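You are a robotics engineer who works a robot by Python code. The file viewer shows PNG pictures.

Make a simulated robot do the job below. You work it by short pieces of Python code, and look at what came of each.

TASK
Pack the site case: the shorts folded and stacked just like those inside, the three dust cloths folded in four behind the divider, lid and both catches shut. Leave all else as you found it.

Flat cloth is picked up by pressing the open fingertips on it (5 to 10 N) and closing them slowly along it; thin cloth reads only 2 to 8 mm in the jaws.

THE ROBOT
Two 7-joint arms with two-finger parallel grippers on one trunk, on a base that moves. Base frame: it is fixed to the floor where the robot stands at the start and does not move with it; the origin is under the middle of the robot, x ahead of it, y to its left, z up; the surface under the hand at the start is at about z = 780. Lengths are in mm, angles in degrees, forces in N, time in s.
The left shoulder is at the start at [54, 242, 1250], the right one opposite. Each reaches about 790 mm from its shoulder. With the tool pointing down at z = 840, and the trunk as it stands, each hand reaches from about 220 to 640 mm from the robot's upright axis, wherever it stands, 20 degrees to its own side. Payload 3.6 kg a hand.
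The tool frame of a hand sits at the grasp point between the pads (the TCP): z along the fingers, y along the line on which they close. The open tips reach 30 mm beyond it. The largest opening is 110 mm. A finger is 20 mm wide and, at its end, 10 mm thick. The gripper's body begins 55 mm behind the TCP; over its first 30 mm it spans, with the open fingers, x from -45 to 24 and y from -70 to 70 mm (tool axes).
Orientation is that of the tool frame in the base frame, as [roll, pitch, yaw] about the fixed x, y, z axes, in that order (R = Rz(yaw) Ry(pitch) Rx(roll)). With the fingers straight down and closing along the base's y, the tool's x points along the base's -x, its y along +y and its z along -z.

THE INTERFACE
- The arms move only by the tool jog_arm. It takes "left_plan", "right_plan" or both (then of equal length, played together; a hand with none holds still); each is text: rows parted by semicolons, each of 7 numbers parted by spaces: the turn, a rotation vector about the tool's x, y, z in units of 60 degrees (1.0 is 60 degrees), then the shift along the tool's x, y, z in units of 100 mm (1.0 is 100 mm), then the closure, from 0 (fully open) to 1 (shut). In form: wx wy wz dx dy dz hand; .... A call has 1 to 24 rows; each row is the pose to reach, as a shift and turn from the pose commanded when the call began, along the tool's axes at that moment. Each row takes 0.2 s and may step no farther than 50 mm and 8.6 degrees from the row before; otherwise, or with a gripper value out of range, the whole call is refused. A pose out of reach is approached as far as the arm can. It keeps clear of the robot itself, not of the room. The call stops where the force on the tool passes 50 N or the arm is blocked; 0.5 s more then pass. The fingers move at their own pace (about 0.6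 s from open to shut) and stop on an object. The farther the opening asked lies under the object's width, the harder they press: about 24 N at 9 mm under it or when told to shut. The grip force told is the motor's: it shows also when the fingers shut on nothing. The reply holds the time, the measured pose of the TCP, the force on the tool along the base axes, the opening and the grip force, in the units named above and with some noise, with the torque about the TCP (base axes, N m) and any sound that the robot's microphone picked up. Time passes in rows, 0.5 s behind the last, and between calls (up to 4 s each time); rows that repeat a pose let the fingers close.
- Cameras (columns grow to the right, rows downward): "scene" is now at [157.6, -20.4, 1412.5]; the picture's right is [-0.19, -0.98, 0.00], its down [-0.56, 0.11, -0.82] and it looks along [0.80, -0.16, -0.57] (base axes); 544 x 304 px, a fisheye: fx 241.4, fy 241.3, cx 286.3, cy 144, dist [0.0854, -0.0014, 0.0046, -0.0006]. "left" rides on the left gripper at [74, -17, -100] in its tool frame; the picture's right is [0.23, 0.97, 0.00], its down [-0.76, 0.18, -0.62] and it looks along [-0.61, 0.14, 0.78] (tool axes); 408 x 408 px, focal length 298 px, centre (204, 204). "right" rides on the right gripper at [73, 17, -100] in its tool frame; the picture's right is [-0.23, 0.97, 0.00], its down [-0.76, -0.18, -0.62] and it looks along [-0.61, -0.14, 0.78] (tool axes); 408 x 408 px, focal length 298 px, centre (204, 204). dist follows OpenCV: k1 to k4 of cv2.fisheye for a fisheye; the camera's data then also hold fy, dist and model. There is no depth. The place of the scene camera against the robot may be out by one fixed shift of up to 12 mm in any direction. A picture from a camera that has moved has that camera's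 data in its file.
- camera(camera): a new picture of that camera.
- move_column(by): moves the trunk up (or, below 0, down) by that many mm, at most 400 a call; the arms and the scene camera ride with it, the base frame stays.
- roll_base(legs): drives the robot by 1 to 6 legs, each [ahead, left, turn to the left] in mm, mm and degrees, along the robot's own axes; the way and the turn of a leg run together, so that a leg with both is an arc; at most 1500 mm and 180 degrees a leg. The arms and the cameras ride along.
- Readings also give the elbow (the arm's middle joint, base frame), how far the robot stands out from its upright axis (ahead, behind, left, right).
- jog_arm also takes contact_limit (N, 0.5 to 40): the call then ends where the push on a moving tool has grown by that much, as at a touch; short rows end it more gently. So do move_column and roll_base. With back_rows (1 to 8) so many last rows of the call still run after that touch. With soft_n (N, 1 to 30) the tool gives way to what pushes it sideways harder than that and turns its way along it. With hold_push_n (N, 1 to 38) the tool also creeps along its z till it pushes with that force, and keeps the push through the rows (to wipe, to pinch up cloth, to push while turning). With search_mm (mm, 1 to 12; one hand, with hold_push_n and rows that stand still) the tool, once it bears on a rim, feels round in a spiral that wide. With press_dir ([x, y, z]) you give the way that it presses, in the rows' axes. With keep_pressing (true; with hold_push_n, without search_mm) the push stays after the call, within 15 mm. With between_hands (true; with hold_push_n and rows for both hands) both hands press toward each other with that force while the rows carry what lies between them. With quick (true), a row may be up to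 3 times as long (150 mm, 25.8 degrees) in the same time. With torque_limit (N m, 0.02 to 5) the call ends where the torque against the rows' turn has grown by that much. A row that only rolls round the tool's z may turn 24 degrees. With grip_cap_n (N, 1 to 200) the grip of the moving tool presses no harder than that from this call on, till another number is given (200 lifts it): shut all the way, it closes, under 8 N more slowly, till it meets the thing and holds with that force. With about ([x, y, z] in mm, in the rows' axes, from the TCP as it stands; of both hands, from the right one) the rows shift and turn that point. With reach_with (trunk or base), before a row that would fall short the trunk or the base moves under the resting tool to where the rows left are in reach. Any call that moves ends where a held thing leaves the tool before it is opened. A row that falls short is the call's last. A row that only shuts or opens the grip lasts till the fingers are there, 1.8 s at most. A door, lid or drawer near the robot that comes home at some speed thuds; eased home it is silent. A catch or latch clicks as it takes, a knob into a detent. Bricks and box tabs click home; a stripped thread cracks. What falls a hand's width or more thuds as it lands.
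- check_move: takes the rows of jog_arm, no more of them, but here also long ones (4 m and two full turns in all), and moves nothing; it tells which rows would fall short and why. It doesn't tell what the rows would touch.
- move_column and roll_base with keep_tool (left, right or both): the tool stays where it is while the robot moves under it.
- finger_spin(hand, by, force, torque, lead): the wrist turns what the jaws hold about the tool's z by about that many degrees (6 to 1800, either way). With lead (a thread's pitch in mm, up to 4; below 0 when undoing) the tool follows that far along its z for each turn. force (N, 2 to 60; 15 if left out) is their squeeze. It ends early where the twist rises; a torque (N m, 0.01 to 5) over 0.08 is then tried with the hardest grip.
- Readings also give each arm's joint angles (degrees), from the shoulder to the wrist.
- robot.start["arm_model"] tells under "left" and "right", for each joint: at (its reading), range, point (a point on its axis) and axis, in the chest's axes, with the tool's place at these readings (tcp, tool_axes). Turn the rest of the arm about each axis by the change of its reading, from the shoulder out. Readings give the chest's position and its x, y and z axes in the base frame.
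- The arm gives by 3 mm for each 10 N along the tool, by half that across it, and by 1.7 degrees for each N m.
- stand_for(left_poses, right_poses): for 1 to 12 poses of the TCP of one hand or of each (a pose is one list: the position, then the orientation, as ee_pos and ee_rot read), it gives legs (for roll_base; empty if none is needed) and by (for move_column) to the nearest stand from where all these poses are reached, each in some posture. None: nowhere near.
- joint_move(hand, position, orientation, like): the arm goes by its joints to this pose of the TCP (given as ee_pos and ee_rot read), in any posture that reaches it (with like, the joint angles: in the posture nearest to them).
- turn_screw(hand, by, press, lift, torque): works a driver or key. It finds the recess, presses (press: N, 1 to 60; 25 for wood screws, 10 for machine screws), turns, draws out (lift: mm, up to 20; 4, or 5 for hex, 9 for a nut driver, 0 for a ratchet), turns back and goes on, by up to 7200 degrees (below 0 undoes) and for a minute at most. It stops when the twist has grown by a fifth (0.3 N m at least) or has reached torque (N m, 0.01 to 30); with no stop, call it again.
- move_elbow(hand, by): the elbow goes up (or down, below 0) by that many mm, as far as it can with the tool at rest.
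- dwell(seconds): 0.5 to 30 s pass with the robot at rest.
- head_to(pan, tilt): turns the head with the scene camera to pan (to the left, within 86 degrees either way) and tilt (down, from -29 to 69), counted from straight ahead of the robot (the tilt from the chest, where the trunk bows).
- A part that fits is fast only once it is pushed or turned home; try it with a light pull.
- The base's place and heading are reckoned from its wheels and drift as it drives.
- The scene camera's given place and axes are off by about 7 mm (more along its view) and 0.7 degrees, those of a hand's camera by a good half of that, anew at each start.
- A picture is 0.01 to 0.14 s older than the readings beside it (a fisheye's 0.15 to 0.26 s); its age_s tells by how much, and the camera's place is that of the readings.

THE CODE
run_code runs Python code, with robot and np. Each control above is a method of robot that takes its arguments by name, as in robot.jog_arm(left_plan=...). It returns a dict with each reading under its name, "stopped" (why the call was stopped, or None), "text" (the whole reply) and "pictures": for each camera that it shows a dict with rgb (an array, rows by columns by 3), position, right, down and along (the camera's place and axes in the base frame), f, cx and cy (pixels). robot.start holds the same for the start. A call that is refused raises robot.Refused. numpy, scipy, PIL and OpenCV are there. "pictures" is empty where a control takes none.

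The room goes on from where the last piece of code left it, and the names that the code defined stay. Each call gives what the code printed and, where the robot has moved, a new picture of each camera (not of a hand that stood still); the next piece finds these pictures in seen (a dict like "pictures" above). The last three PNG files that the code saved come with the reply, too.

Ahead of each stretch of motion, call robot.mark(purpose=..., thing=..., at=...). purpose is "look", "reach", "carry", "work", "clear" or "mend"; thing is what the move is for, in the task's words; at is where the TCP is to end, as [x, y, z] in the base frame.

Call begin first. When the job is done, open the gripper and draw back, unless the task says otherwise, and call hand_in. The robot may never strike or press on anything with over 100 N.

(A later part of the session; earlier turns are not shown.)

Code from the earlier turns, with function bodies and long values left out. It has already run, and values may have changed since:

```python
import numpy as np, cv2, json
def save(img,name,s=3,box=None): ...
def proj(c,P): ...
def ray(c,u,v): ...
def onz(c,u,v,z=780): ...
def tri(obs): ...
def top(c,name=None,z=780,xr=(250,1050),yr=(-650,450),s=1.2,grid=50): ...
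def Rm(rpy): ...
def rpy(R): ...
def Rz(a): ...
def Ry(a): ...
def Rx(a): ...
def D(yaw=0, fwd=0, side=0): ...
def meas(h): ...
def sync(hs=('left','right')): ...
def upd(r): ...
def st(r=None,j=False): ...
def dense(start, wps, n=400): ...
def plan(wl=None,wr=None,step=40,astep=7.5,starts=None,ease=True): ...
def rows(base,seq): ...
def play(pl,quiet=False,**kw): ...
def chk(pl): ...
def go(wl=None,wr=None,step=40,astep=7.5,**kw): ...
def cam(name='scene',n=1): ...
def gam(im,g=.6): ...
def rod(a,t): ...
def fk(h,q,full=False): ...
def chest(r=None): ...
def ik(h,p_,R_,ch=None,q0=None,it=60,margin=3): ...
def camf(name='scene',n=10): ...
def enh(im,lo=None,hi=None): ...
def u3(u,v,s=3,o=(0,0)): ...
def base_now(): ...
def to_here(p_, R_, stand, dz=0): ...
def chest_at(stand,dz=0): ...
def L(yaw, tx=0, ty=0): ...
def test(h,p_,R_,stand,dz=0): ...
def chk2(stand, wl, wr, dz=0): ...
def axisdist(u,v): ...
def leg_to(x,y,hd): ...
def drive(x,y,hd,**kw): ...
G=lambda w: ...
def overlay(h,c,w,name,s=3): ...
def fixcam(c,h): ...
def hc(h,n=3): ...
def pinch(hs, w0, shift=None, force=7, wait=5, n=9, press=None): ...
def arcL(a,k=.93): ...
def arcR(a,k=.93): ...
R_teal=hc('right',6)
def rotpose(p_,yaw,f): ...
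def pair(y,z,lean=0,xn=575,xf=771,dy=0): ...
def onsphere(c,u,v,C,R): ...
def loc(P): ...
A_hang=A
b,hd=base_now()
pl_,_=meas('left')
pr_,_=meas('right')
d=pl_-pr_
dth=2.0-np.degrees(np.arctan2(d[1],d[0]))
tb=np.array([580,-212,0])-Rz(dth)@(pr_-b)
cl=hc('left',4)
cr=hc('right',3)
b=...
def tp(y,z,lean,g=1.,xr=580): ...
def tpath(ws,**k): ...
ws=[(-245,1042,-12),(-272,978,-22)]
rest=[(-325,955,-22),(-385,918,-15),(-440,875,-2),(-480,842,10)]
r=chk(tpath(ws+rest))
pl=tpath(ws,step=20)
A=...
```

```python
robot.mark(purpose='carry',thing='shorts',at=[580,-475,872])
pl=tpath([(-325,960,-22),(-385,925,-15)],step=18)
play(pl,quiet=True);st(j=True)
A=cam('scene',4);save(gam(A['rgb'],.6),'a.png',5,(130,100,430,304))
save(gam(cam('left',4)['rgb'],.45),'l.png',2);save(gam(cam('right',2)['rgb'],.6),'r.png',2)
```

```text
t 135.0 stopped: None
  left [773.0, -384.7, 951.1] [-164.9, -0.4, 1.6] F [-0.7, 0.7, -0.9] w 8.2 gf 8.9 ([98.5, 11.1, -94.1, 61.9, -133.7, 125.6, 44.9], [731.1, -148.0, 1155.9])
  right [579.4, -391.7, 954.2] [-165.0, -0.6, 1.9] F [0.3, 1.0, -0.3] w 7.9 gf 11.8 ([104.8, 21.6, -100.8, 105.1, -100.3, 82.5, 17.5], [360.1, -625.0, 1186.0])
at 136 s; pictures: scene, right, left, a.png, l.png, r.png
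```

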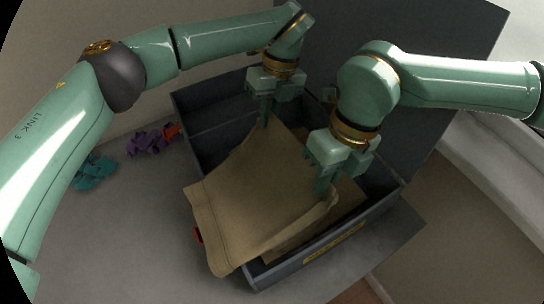

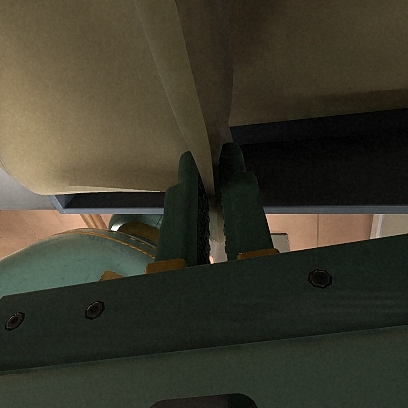

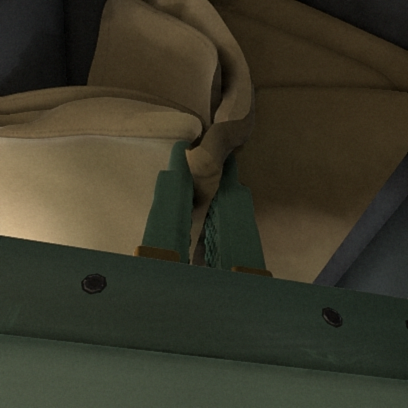

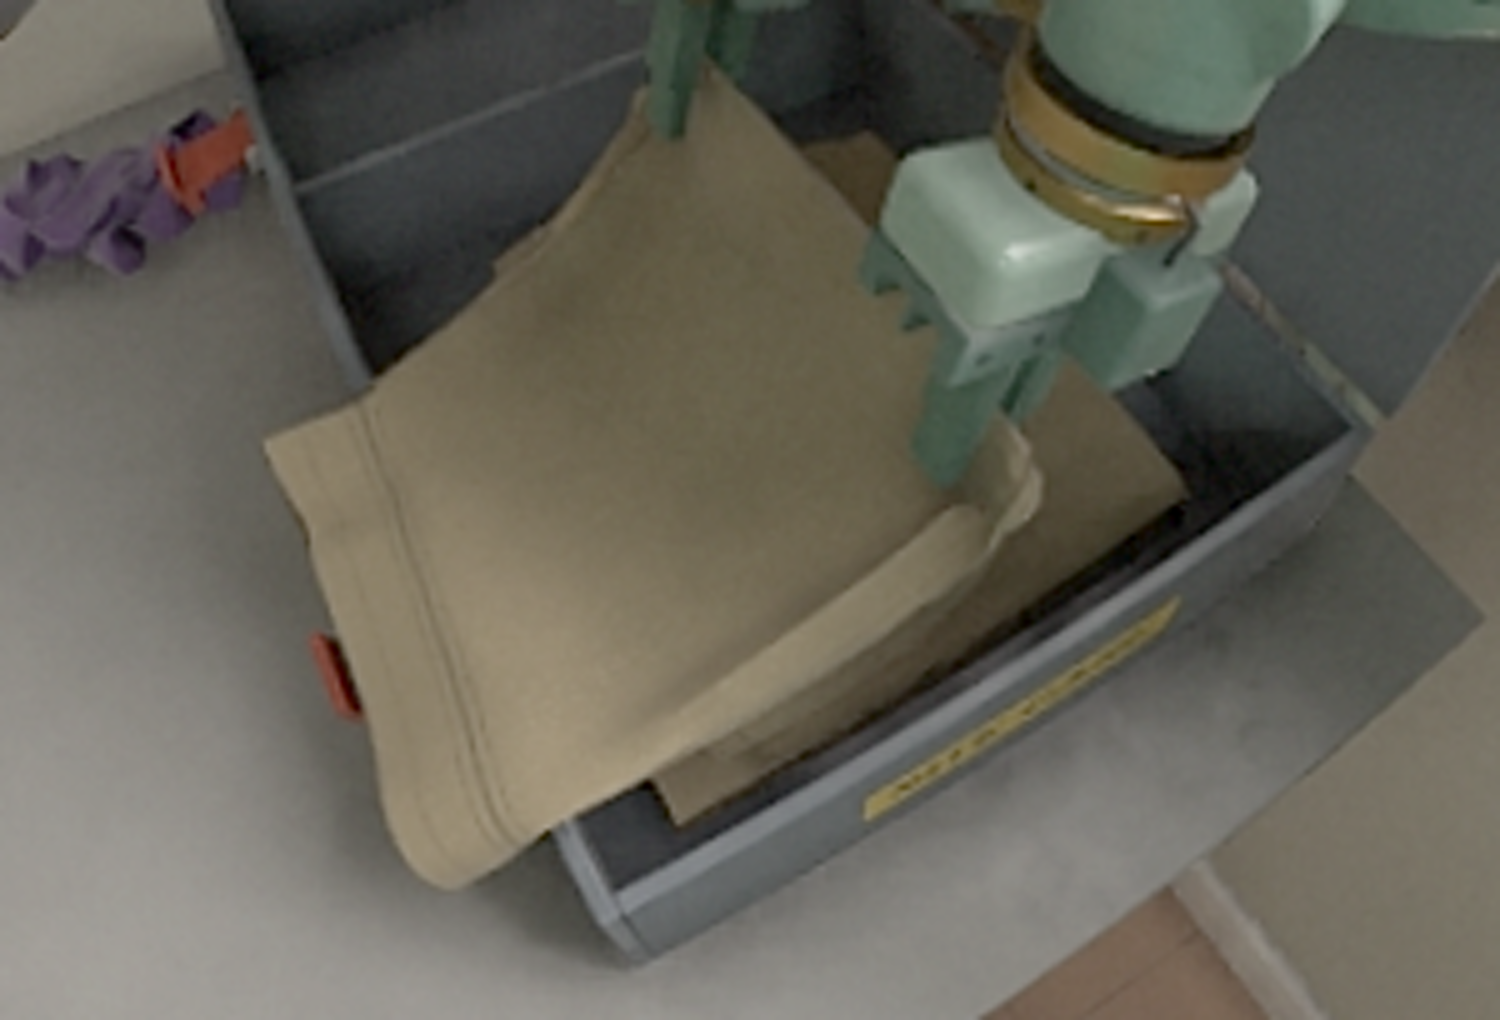

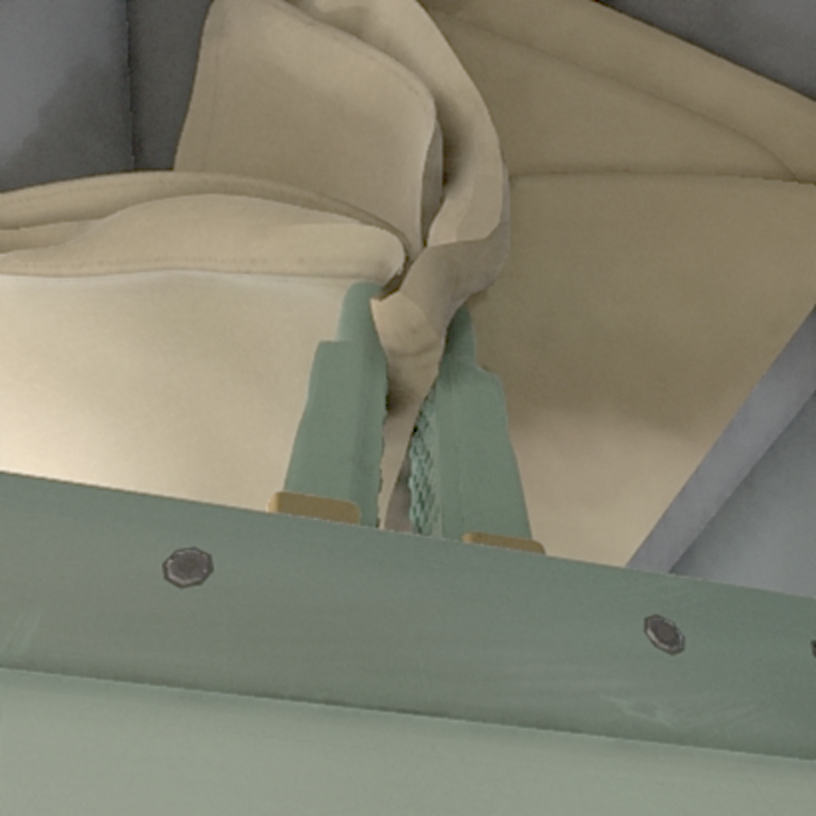

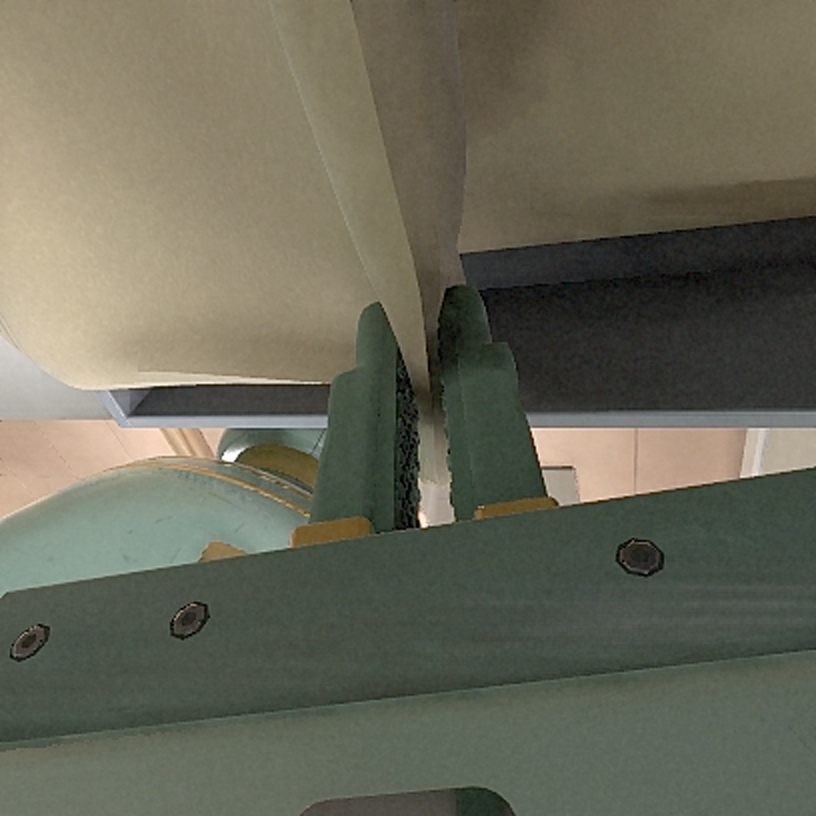

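```python
pl=tpath([(-440,882,-6),(-479,846,0)],step=16);r=chk(pl)
if 'short' not in r['text']:
    play(pl,quiet=True,contact_limit=6);st(j=True)
    A=cam('scene',4);save(gam(A['rgb'],.6),'a.png',5,(130,70,430,304))
    save(gam(cam('left',4)['rgb'],.45),'l.png',2);save(gam(cam('right',2)['rgb'],.6),'r.png',2)
```

```text
9 rows: every row is in reach
t 140.7 stopped: None
  left [772.8, -470.3, 873.6] [-179.8, 0.1, 1.4] F [0.0, 0.8, -0.4] w 8.2 gf 9.2 ([87.0, -0.9, -84.2, 40.5, -134.2, 101.9, 47.9], [686.1, -196.9, 1098.9])
  right [579.9, -477.9, 876.7] [-179.8, -0.2, 2.0] F [-0.2, 1.6, -0.3] w 7.9 gf 12.2 ([103.6, 22.5, -112.9, 100.3, -113.0, 80.5, 15.4], [355.9, -628.9, 1174.1])
at 141 s; pictures: scene, right, left, a.png, l.png, r.png
```

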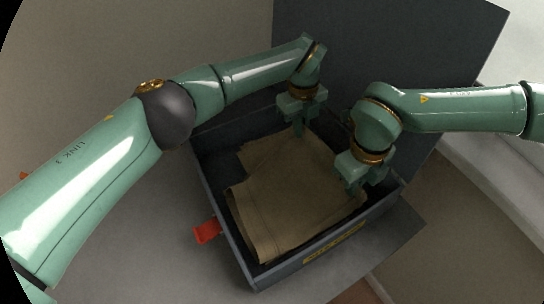

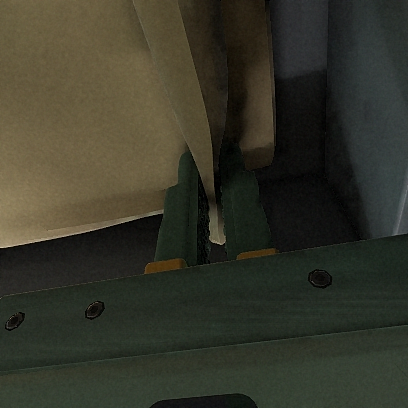

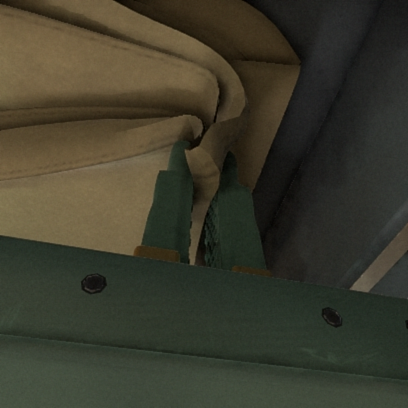

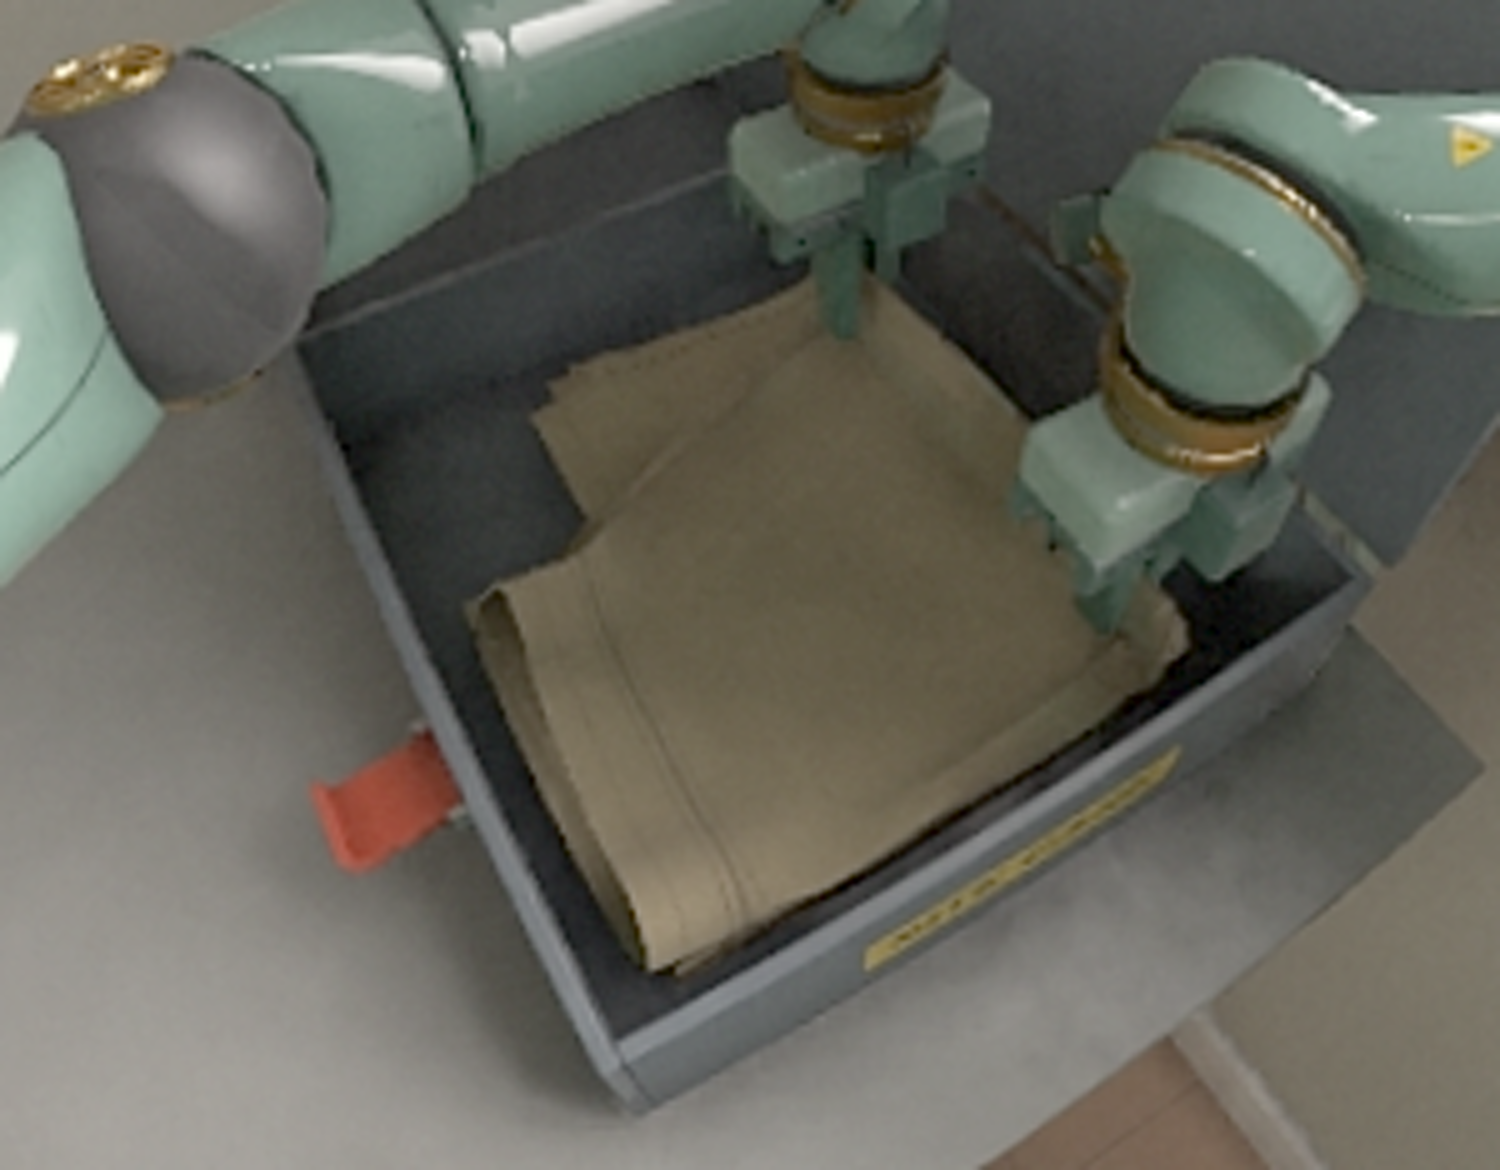

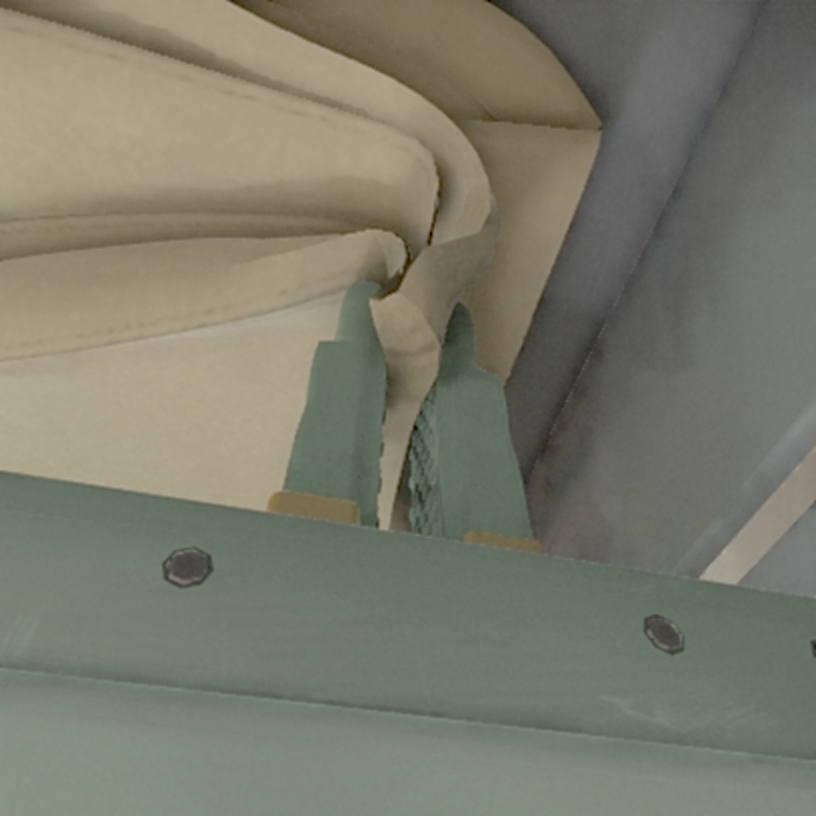

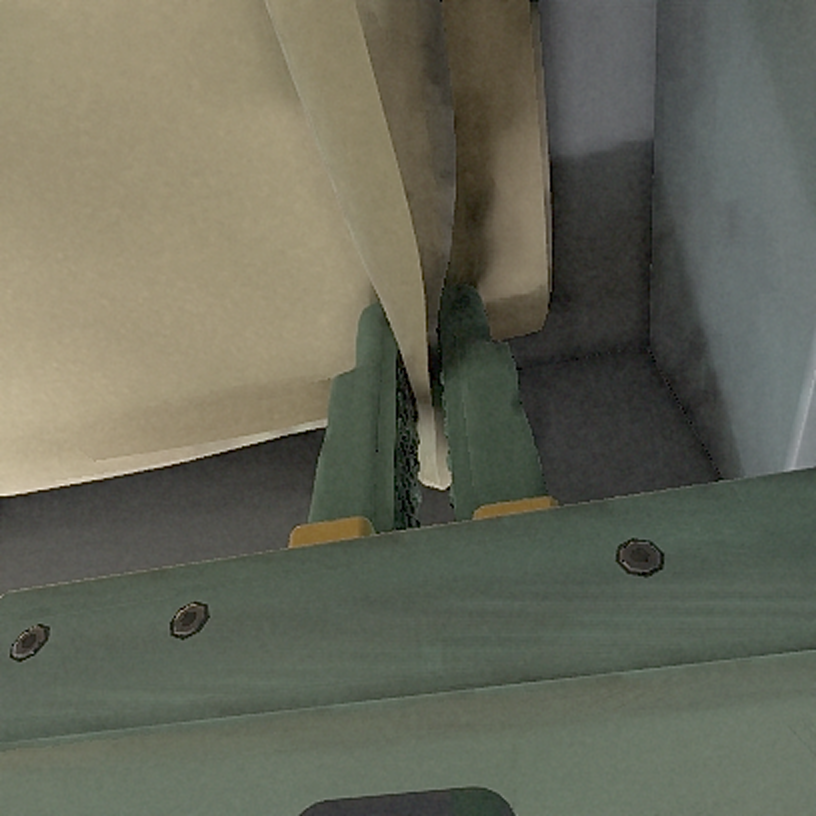

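```python
pl=tpath([(-486,846,4,G(26)),(-516,855,21,G(26)),(-512,885,21,G(30)),(-420,990,12,G(50))],step=[3,8,16,38],astep=6);r=chk(pl)
if 'short' not in r['text']:
    robot.mark(purpose='clear',thing='shorts',at=[580,-414,1019])
    play(pl,quiet=True);st(j=True)
    A=cam('scene',6);save(gam(A['rgb'],.6),'a.png',5,(130,70,430,304))
    save(gam(cam('left',6)['rgb'],.45),'l.png',2);save(gam(cam('right',2)['rgb'],.6),'r.png',2)
```

```text
11 rows: every row is in reach
t 143.5 stopped: None
  left [772.4, -405.5, 1016.3] [168.1, 0.2, 1.2] F [0.4, -0.4, -0.7] w 50.2 gf 0.1 ([94.5, 24.2, -75.0, 82.2, -132.7, 109.8, 59.2], [759.9, -81.9, 1145.2])
  right [579.4, -412.8, 1020.3] [168.0, 0.4, 1.9] F [-0.1, 0.1, 0.1] w 50.3 gf 0.0 ([122.8, 11.3, -106.5, 106.0, -108.6, 99.7, 20.6], [384.0, -573.7, 1279.9])
at 144 s; pictures: scene, right, left, a.png, l.png, r.png
```

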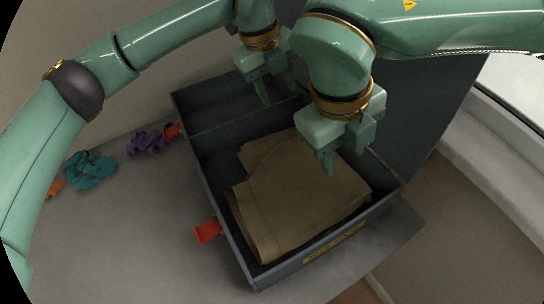

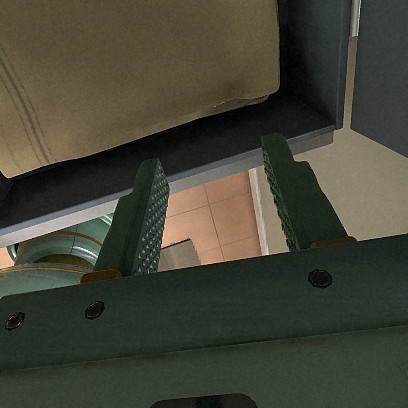

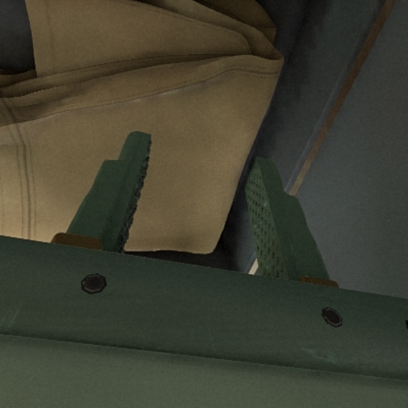

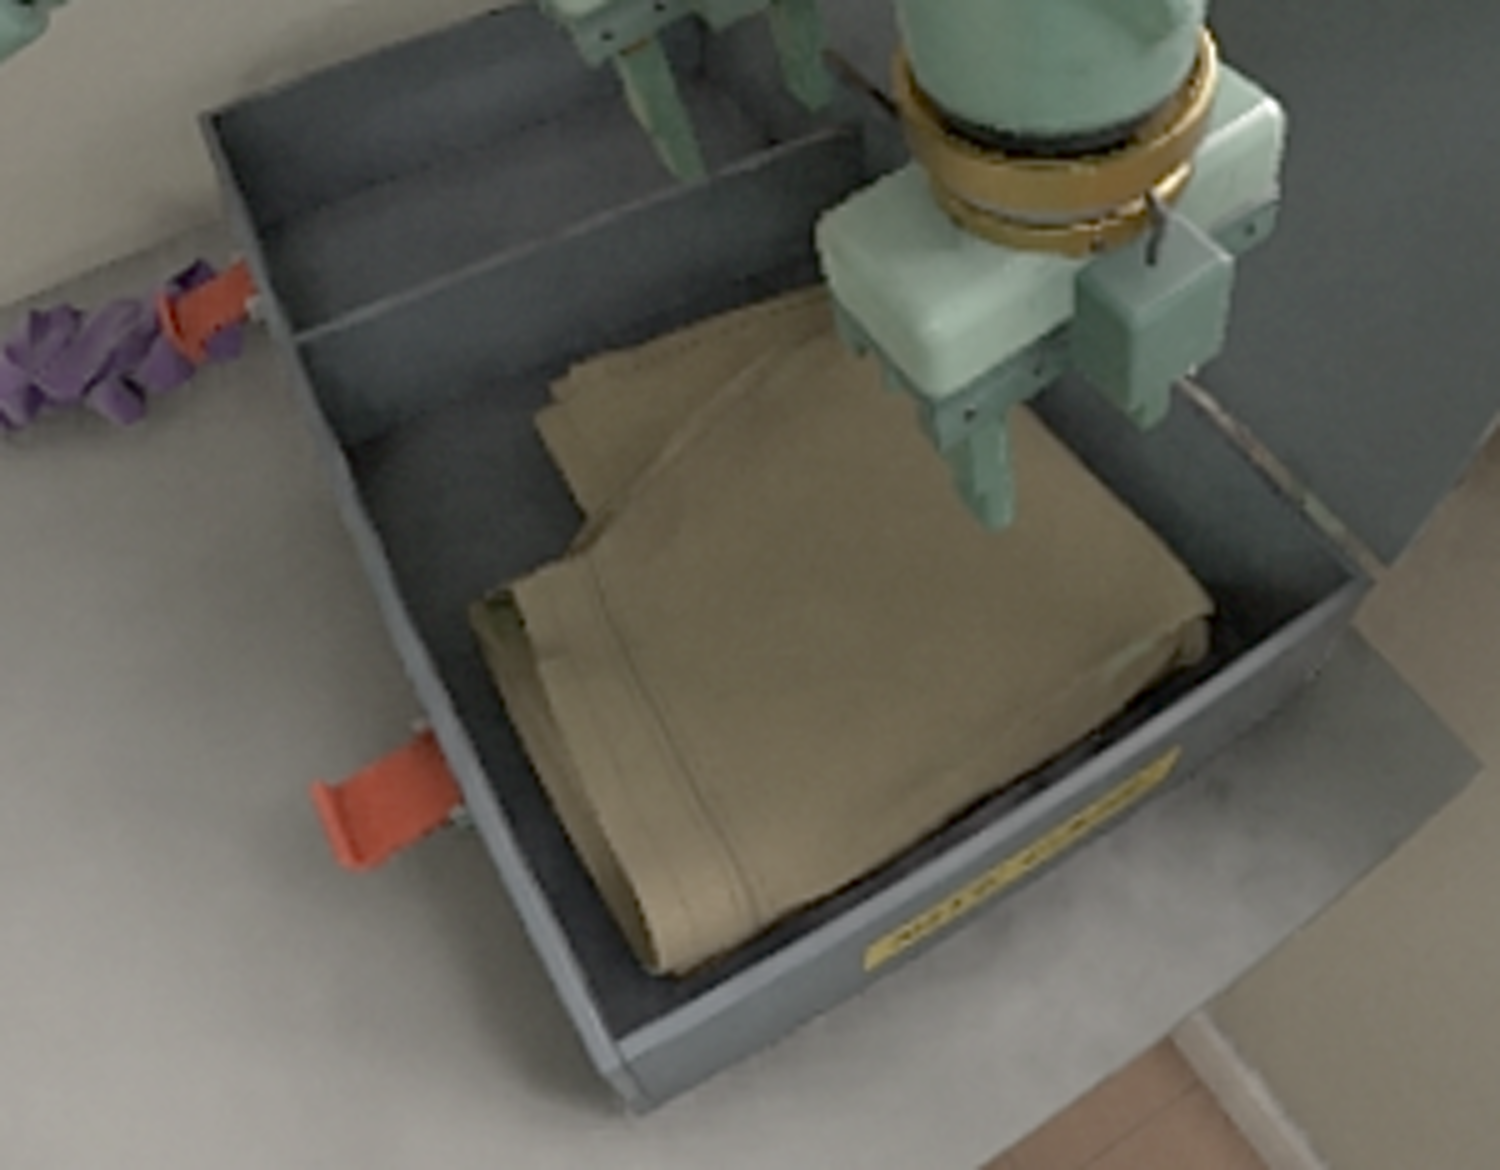

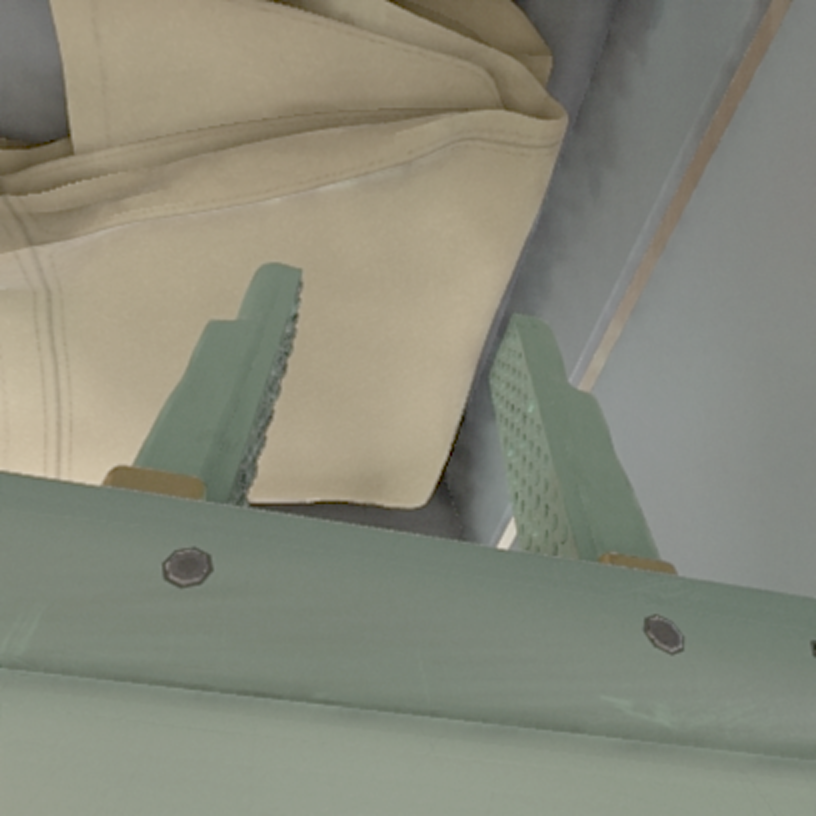

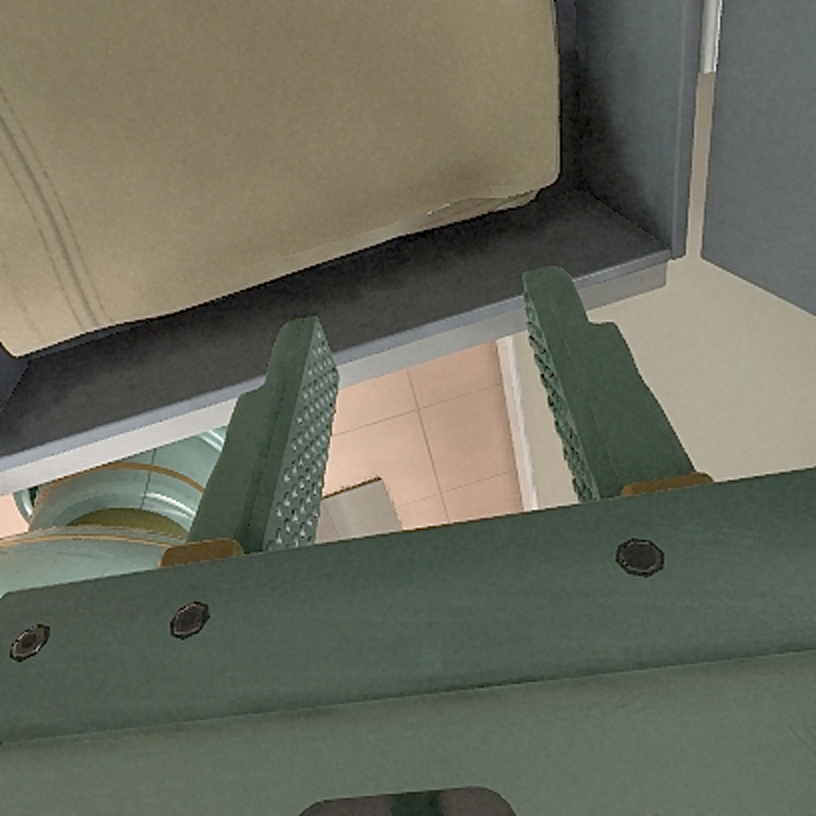

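```python
cl=hc('left',3);cr=hc('right',3)
print('fold near',tri([(cr,279,91),(A,*u3(1213,608,5,(130,70))),(cl,214,252)]))
print('waist near',tri([(cr,8,178),(A,*u3(658,970,5,(130,70)))]))
print('fold far',onz(cl,283,60,840).round(),'hem',onz(cl,35,72,828).round(),'waist far',onz(A,*u3(478,603,5,(130,70)),830).round())
save(gam(R_teal['rgb'],.55),'a.png',4,(0,0,408,160))
A=cam('scene',10);save(gam(A['rgb'],.55),'b.png',10,(60,115,200,200))
save(gam(A_hang['rgb'],.55),'c.png',12,(225,90,305,140))
```

```text
fold near (array([ 548.87145934, -518.27544957,  849.19258418]), [array([6.1, 2.2]), array([-3.2,  1.4]), array([1.3, 0.2])])
waist near (array([ 533.76413929, -242.01173638,  836.76332107]), [array([5., 1.]), array([-2.1, -0.6])])
fold far [ 802. -513.  840.] hem [ 747. -306.  828.] waist far [ 722. -243.  830.]
at 144 s; pictures: a.png, b.png, c.png
```

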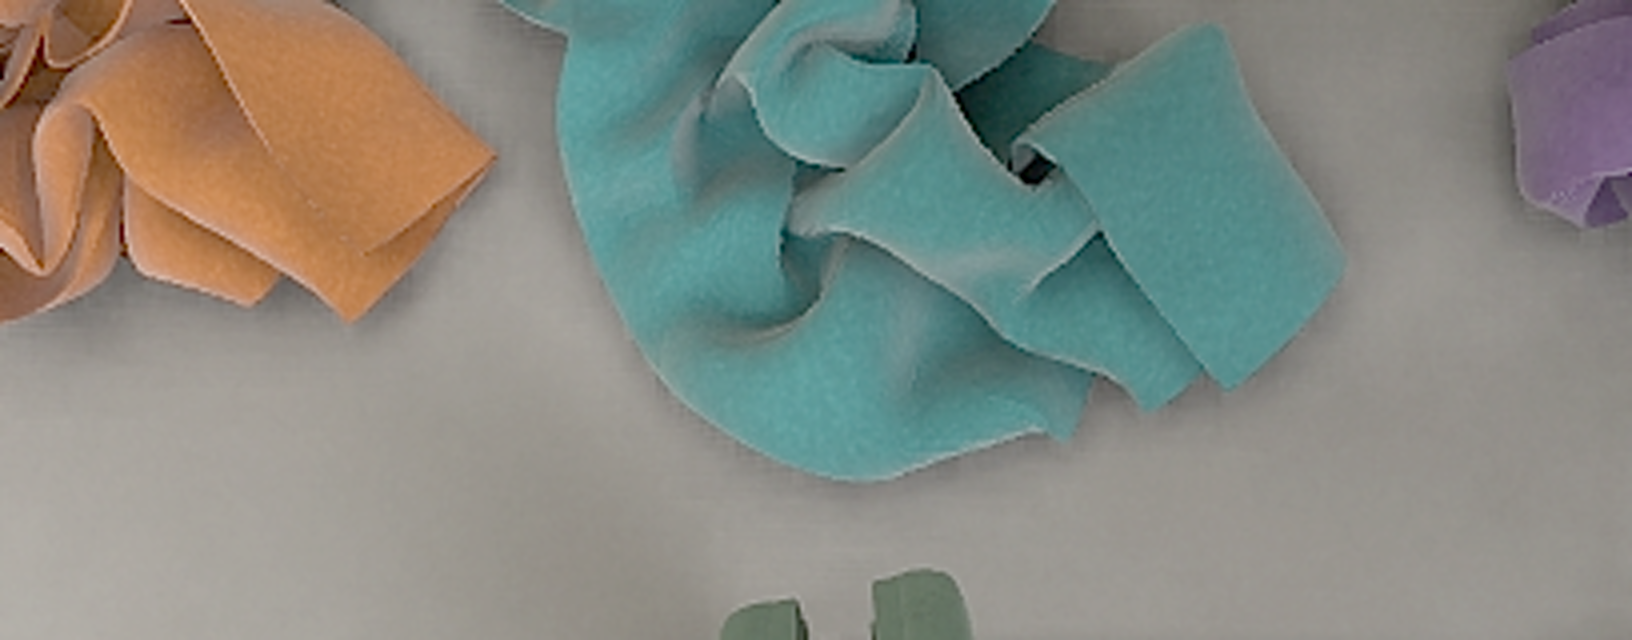

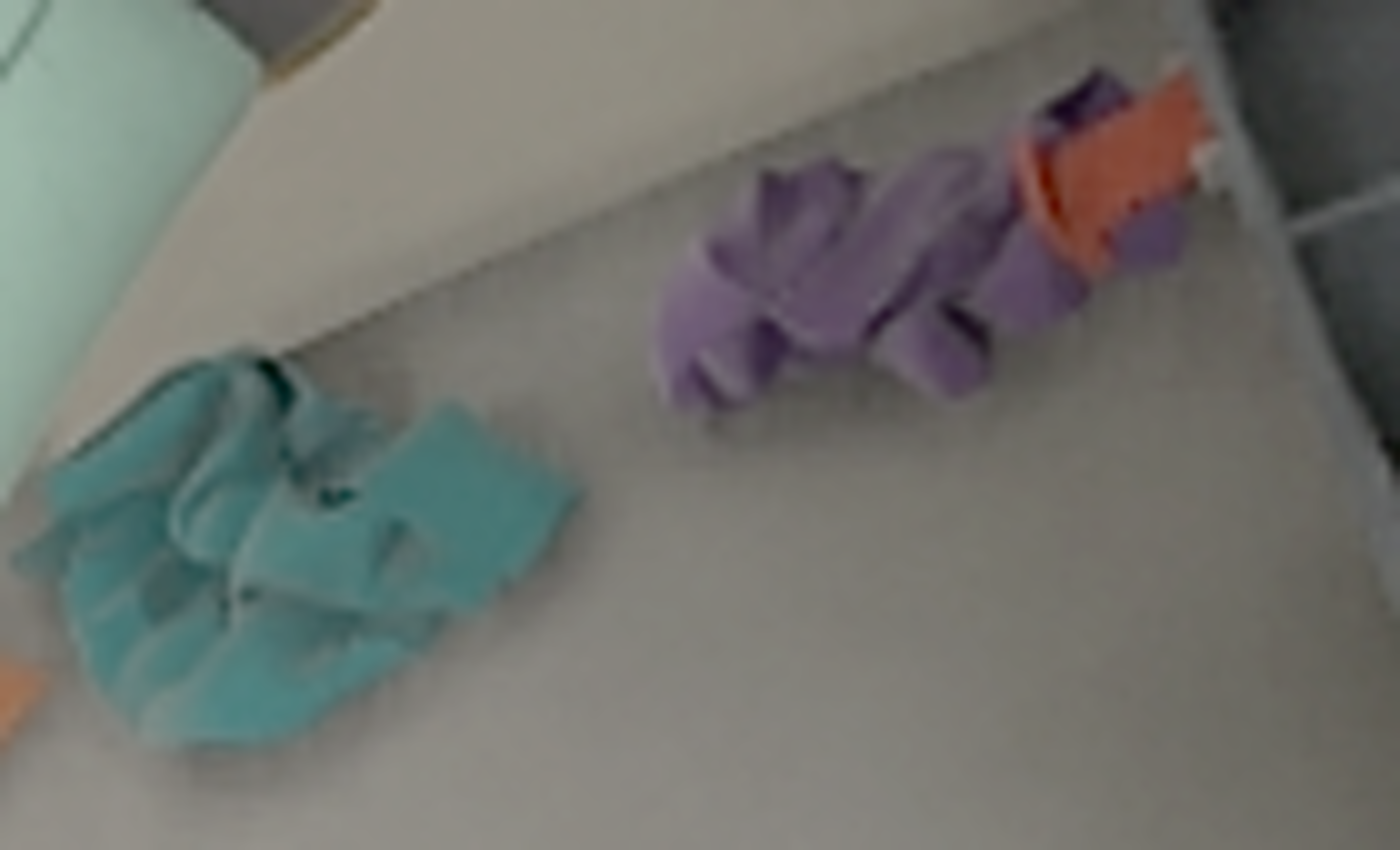

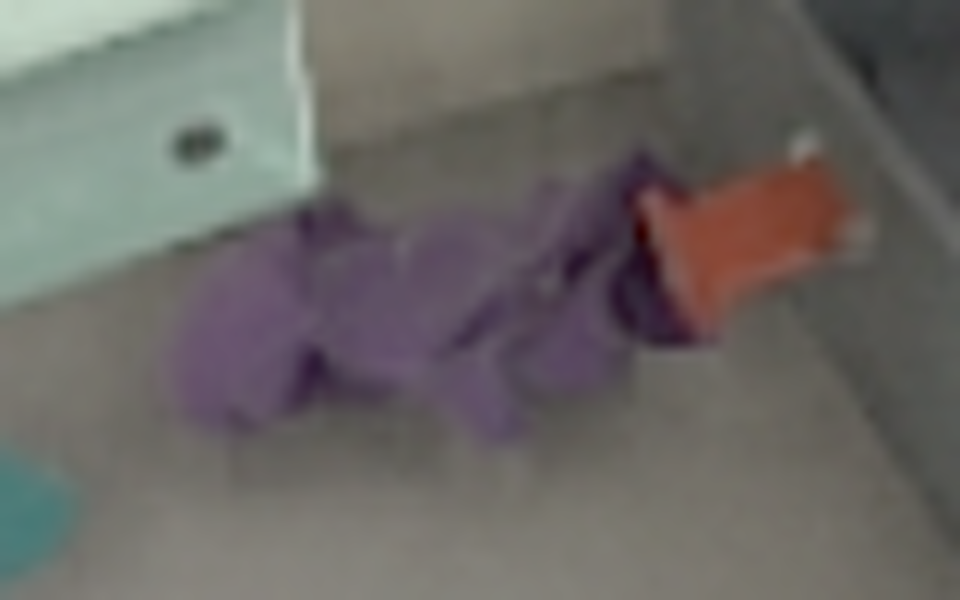

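```python
print('teal corner (earlier frame)',[onz(R_teal,307,97.5,z).round() for z in (785,800)])
robot.mark(purpose='reach',thing='teal dust cloth',at=[950,55,830])
drive(232,125,10)
A=cam('scene',6);save(gam(A['rgb'],.7),'a.png',3)
save(gam(cam('right',3)['rgb'],.6),'r.png',2);B_body2=hc('right',2);B_body3=hc('left',2)
```

```text
teal corner (earlier frame) [array([960.,  39., 785.]), array([956.,  41., 800.])]
base [227.7, 127.6, 8.4] [289.9, 137.0, 1167.2]
t 146.1 stopped: None
  left [789.8, 302.8, 1016.7] [168.1, 0.3, 46.3] F [0.5, -0.2, -0.6] w 50.2 gf 0.0 
  right [657.8, 161.4, 1019.5] [168.0, 0.4, 46.9] F [-0.1, 0.3, 0.2] w 50.3 gf 0.0
at 146 s; pictures: scene, right, left, a.png, r.png
```

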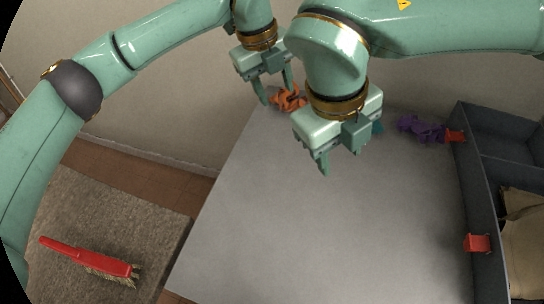

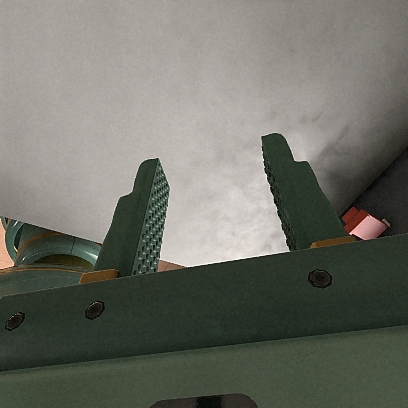

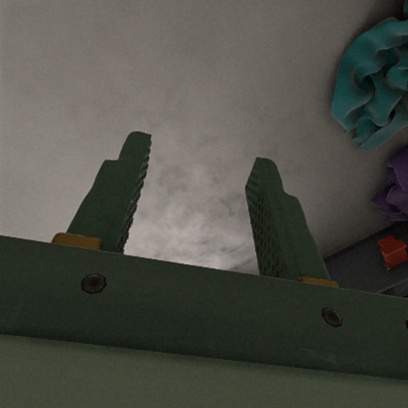

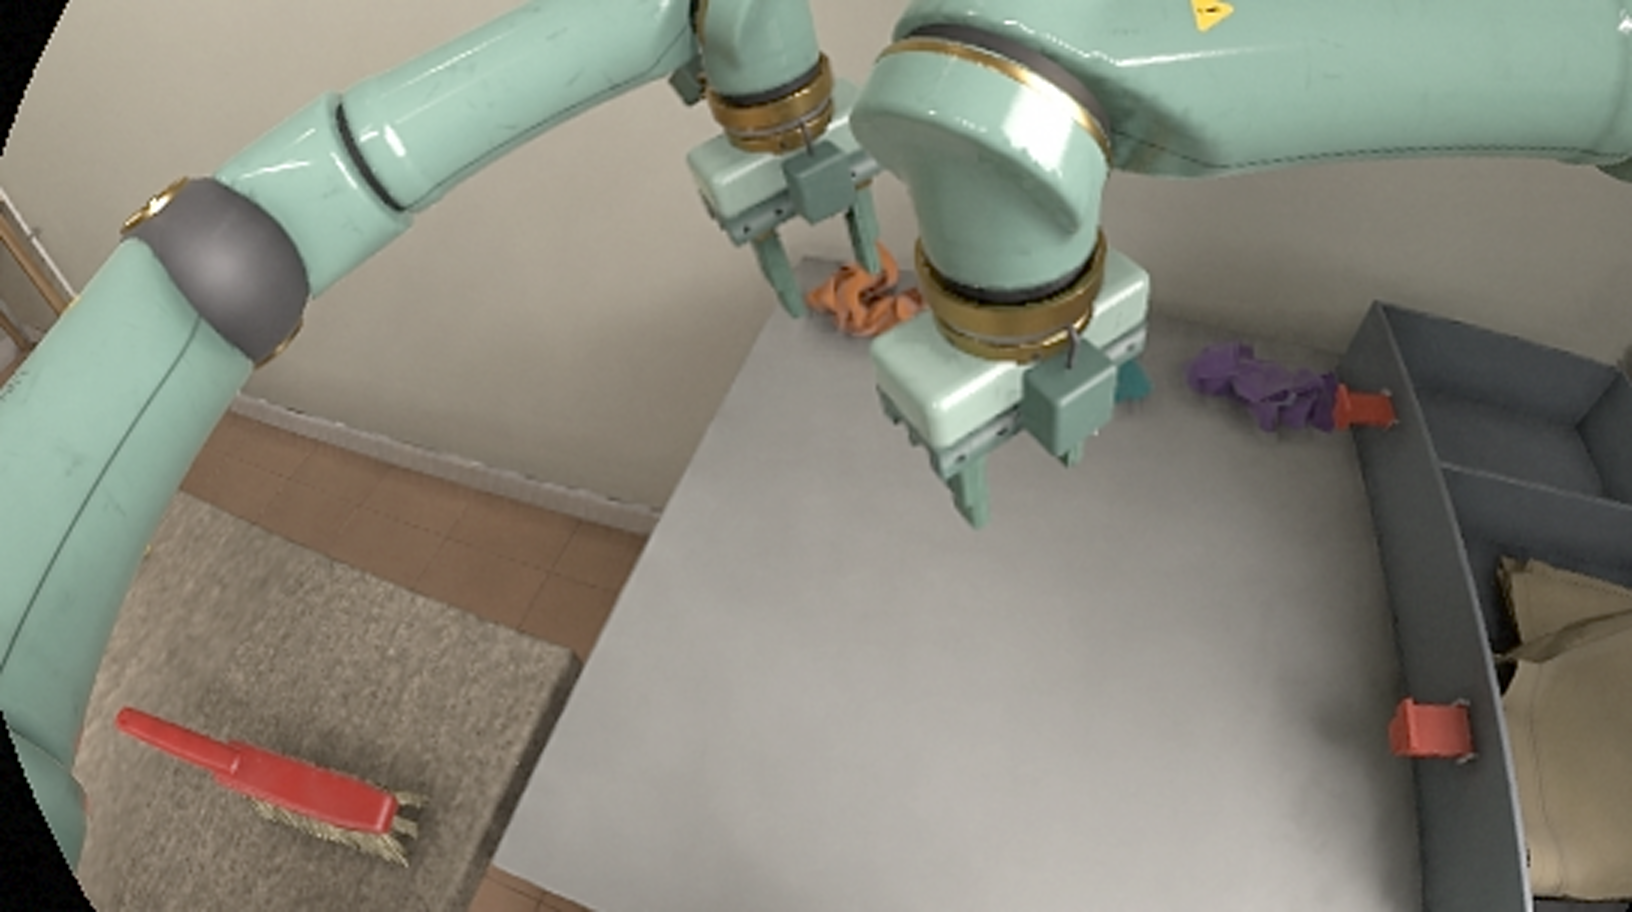

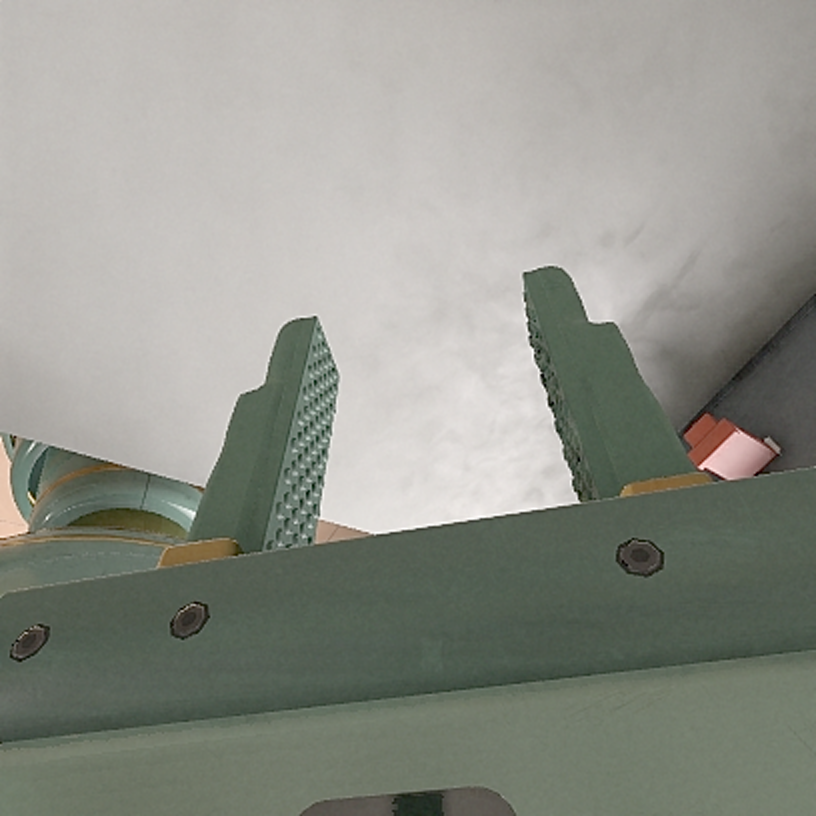

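```python
c=B_body2;o=c['position'];r_=ray(c,50,269)
for rad in (100,130,160): t=(228+rad-o[0])/r_[0];print(rad,(o+r_*t).round())
wl=[([700,340,1010],L(170,-5,10),G(60)),([600,360,1000],L(120,-10,20),G(70))]
wr=[([800,90,990],L(-160,-18,0),G(55)),([925,50,905],L(-172,-33,-6),G(50))]
pl=plan(wl,wr,astep=8);r=chk(pl)
if 'short' not in r['text']:
    robot.mark(purpose='reach',thing='teal dust cloth',at=[950,45,820])
    play(pl,quiet=True);st(j=True)
    cr=hc('right',5);save(gam(cr['rgb'],.55),'r.png',3,(0,0,408,270));R1=cr
    c2=dict(cr);c2['rgb']=gam(cr['rgb'],.55);top(c2,'t.png',z=795,xr=(900,1120),yr=(-60,220),s=4,grid=20)
```

```text
100 [328. 173. 774.]
130 [358. 176. 802.]
160 [388. 180. 829.]
15 rows: every row is in reach
t 149.6 stopped: None
  left [600.3, 360.8, 999.5] [178.6, -22.1, -59.9] F [0.7, 0.1, -0.5] w 69.2 gf 0.0 ([90.7, 61.7, -77.4, 132.1, -115.1, 88.3, -24.4], [406.0, 663.1, 1144.2])
  right [925.0, 50.1, 904.6] [-178.3, -33.7, 7.6] F [-0.5, 0.5, -0.2] w 50.3 gf 0.1 ([97.4, 29.1, -105.8, 77.5, -135.0, 61.4, 46.3], [645.2, -184.1, 1146.0])
at 150 s; pictures: scene, right, left, r.png, t.png
```

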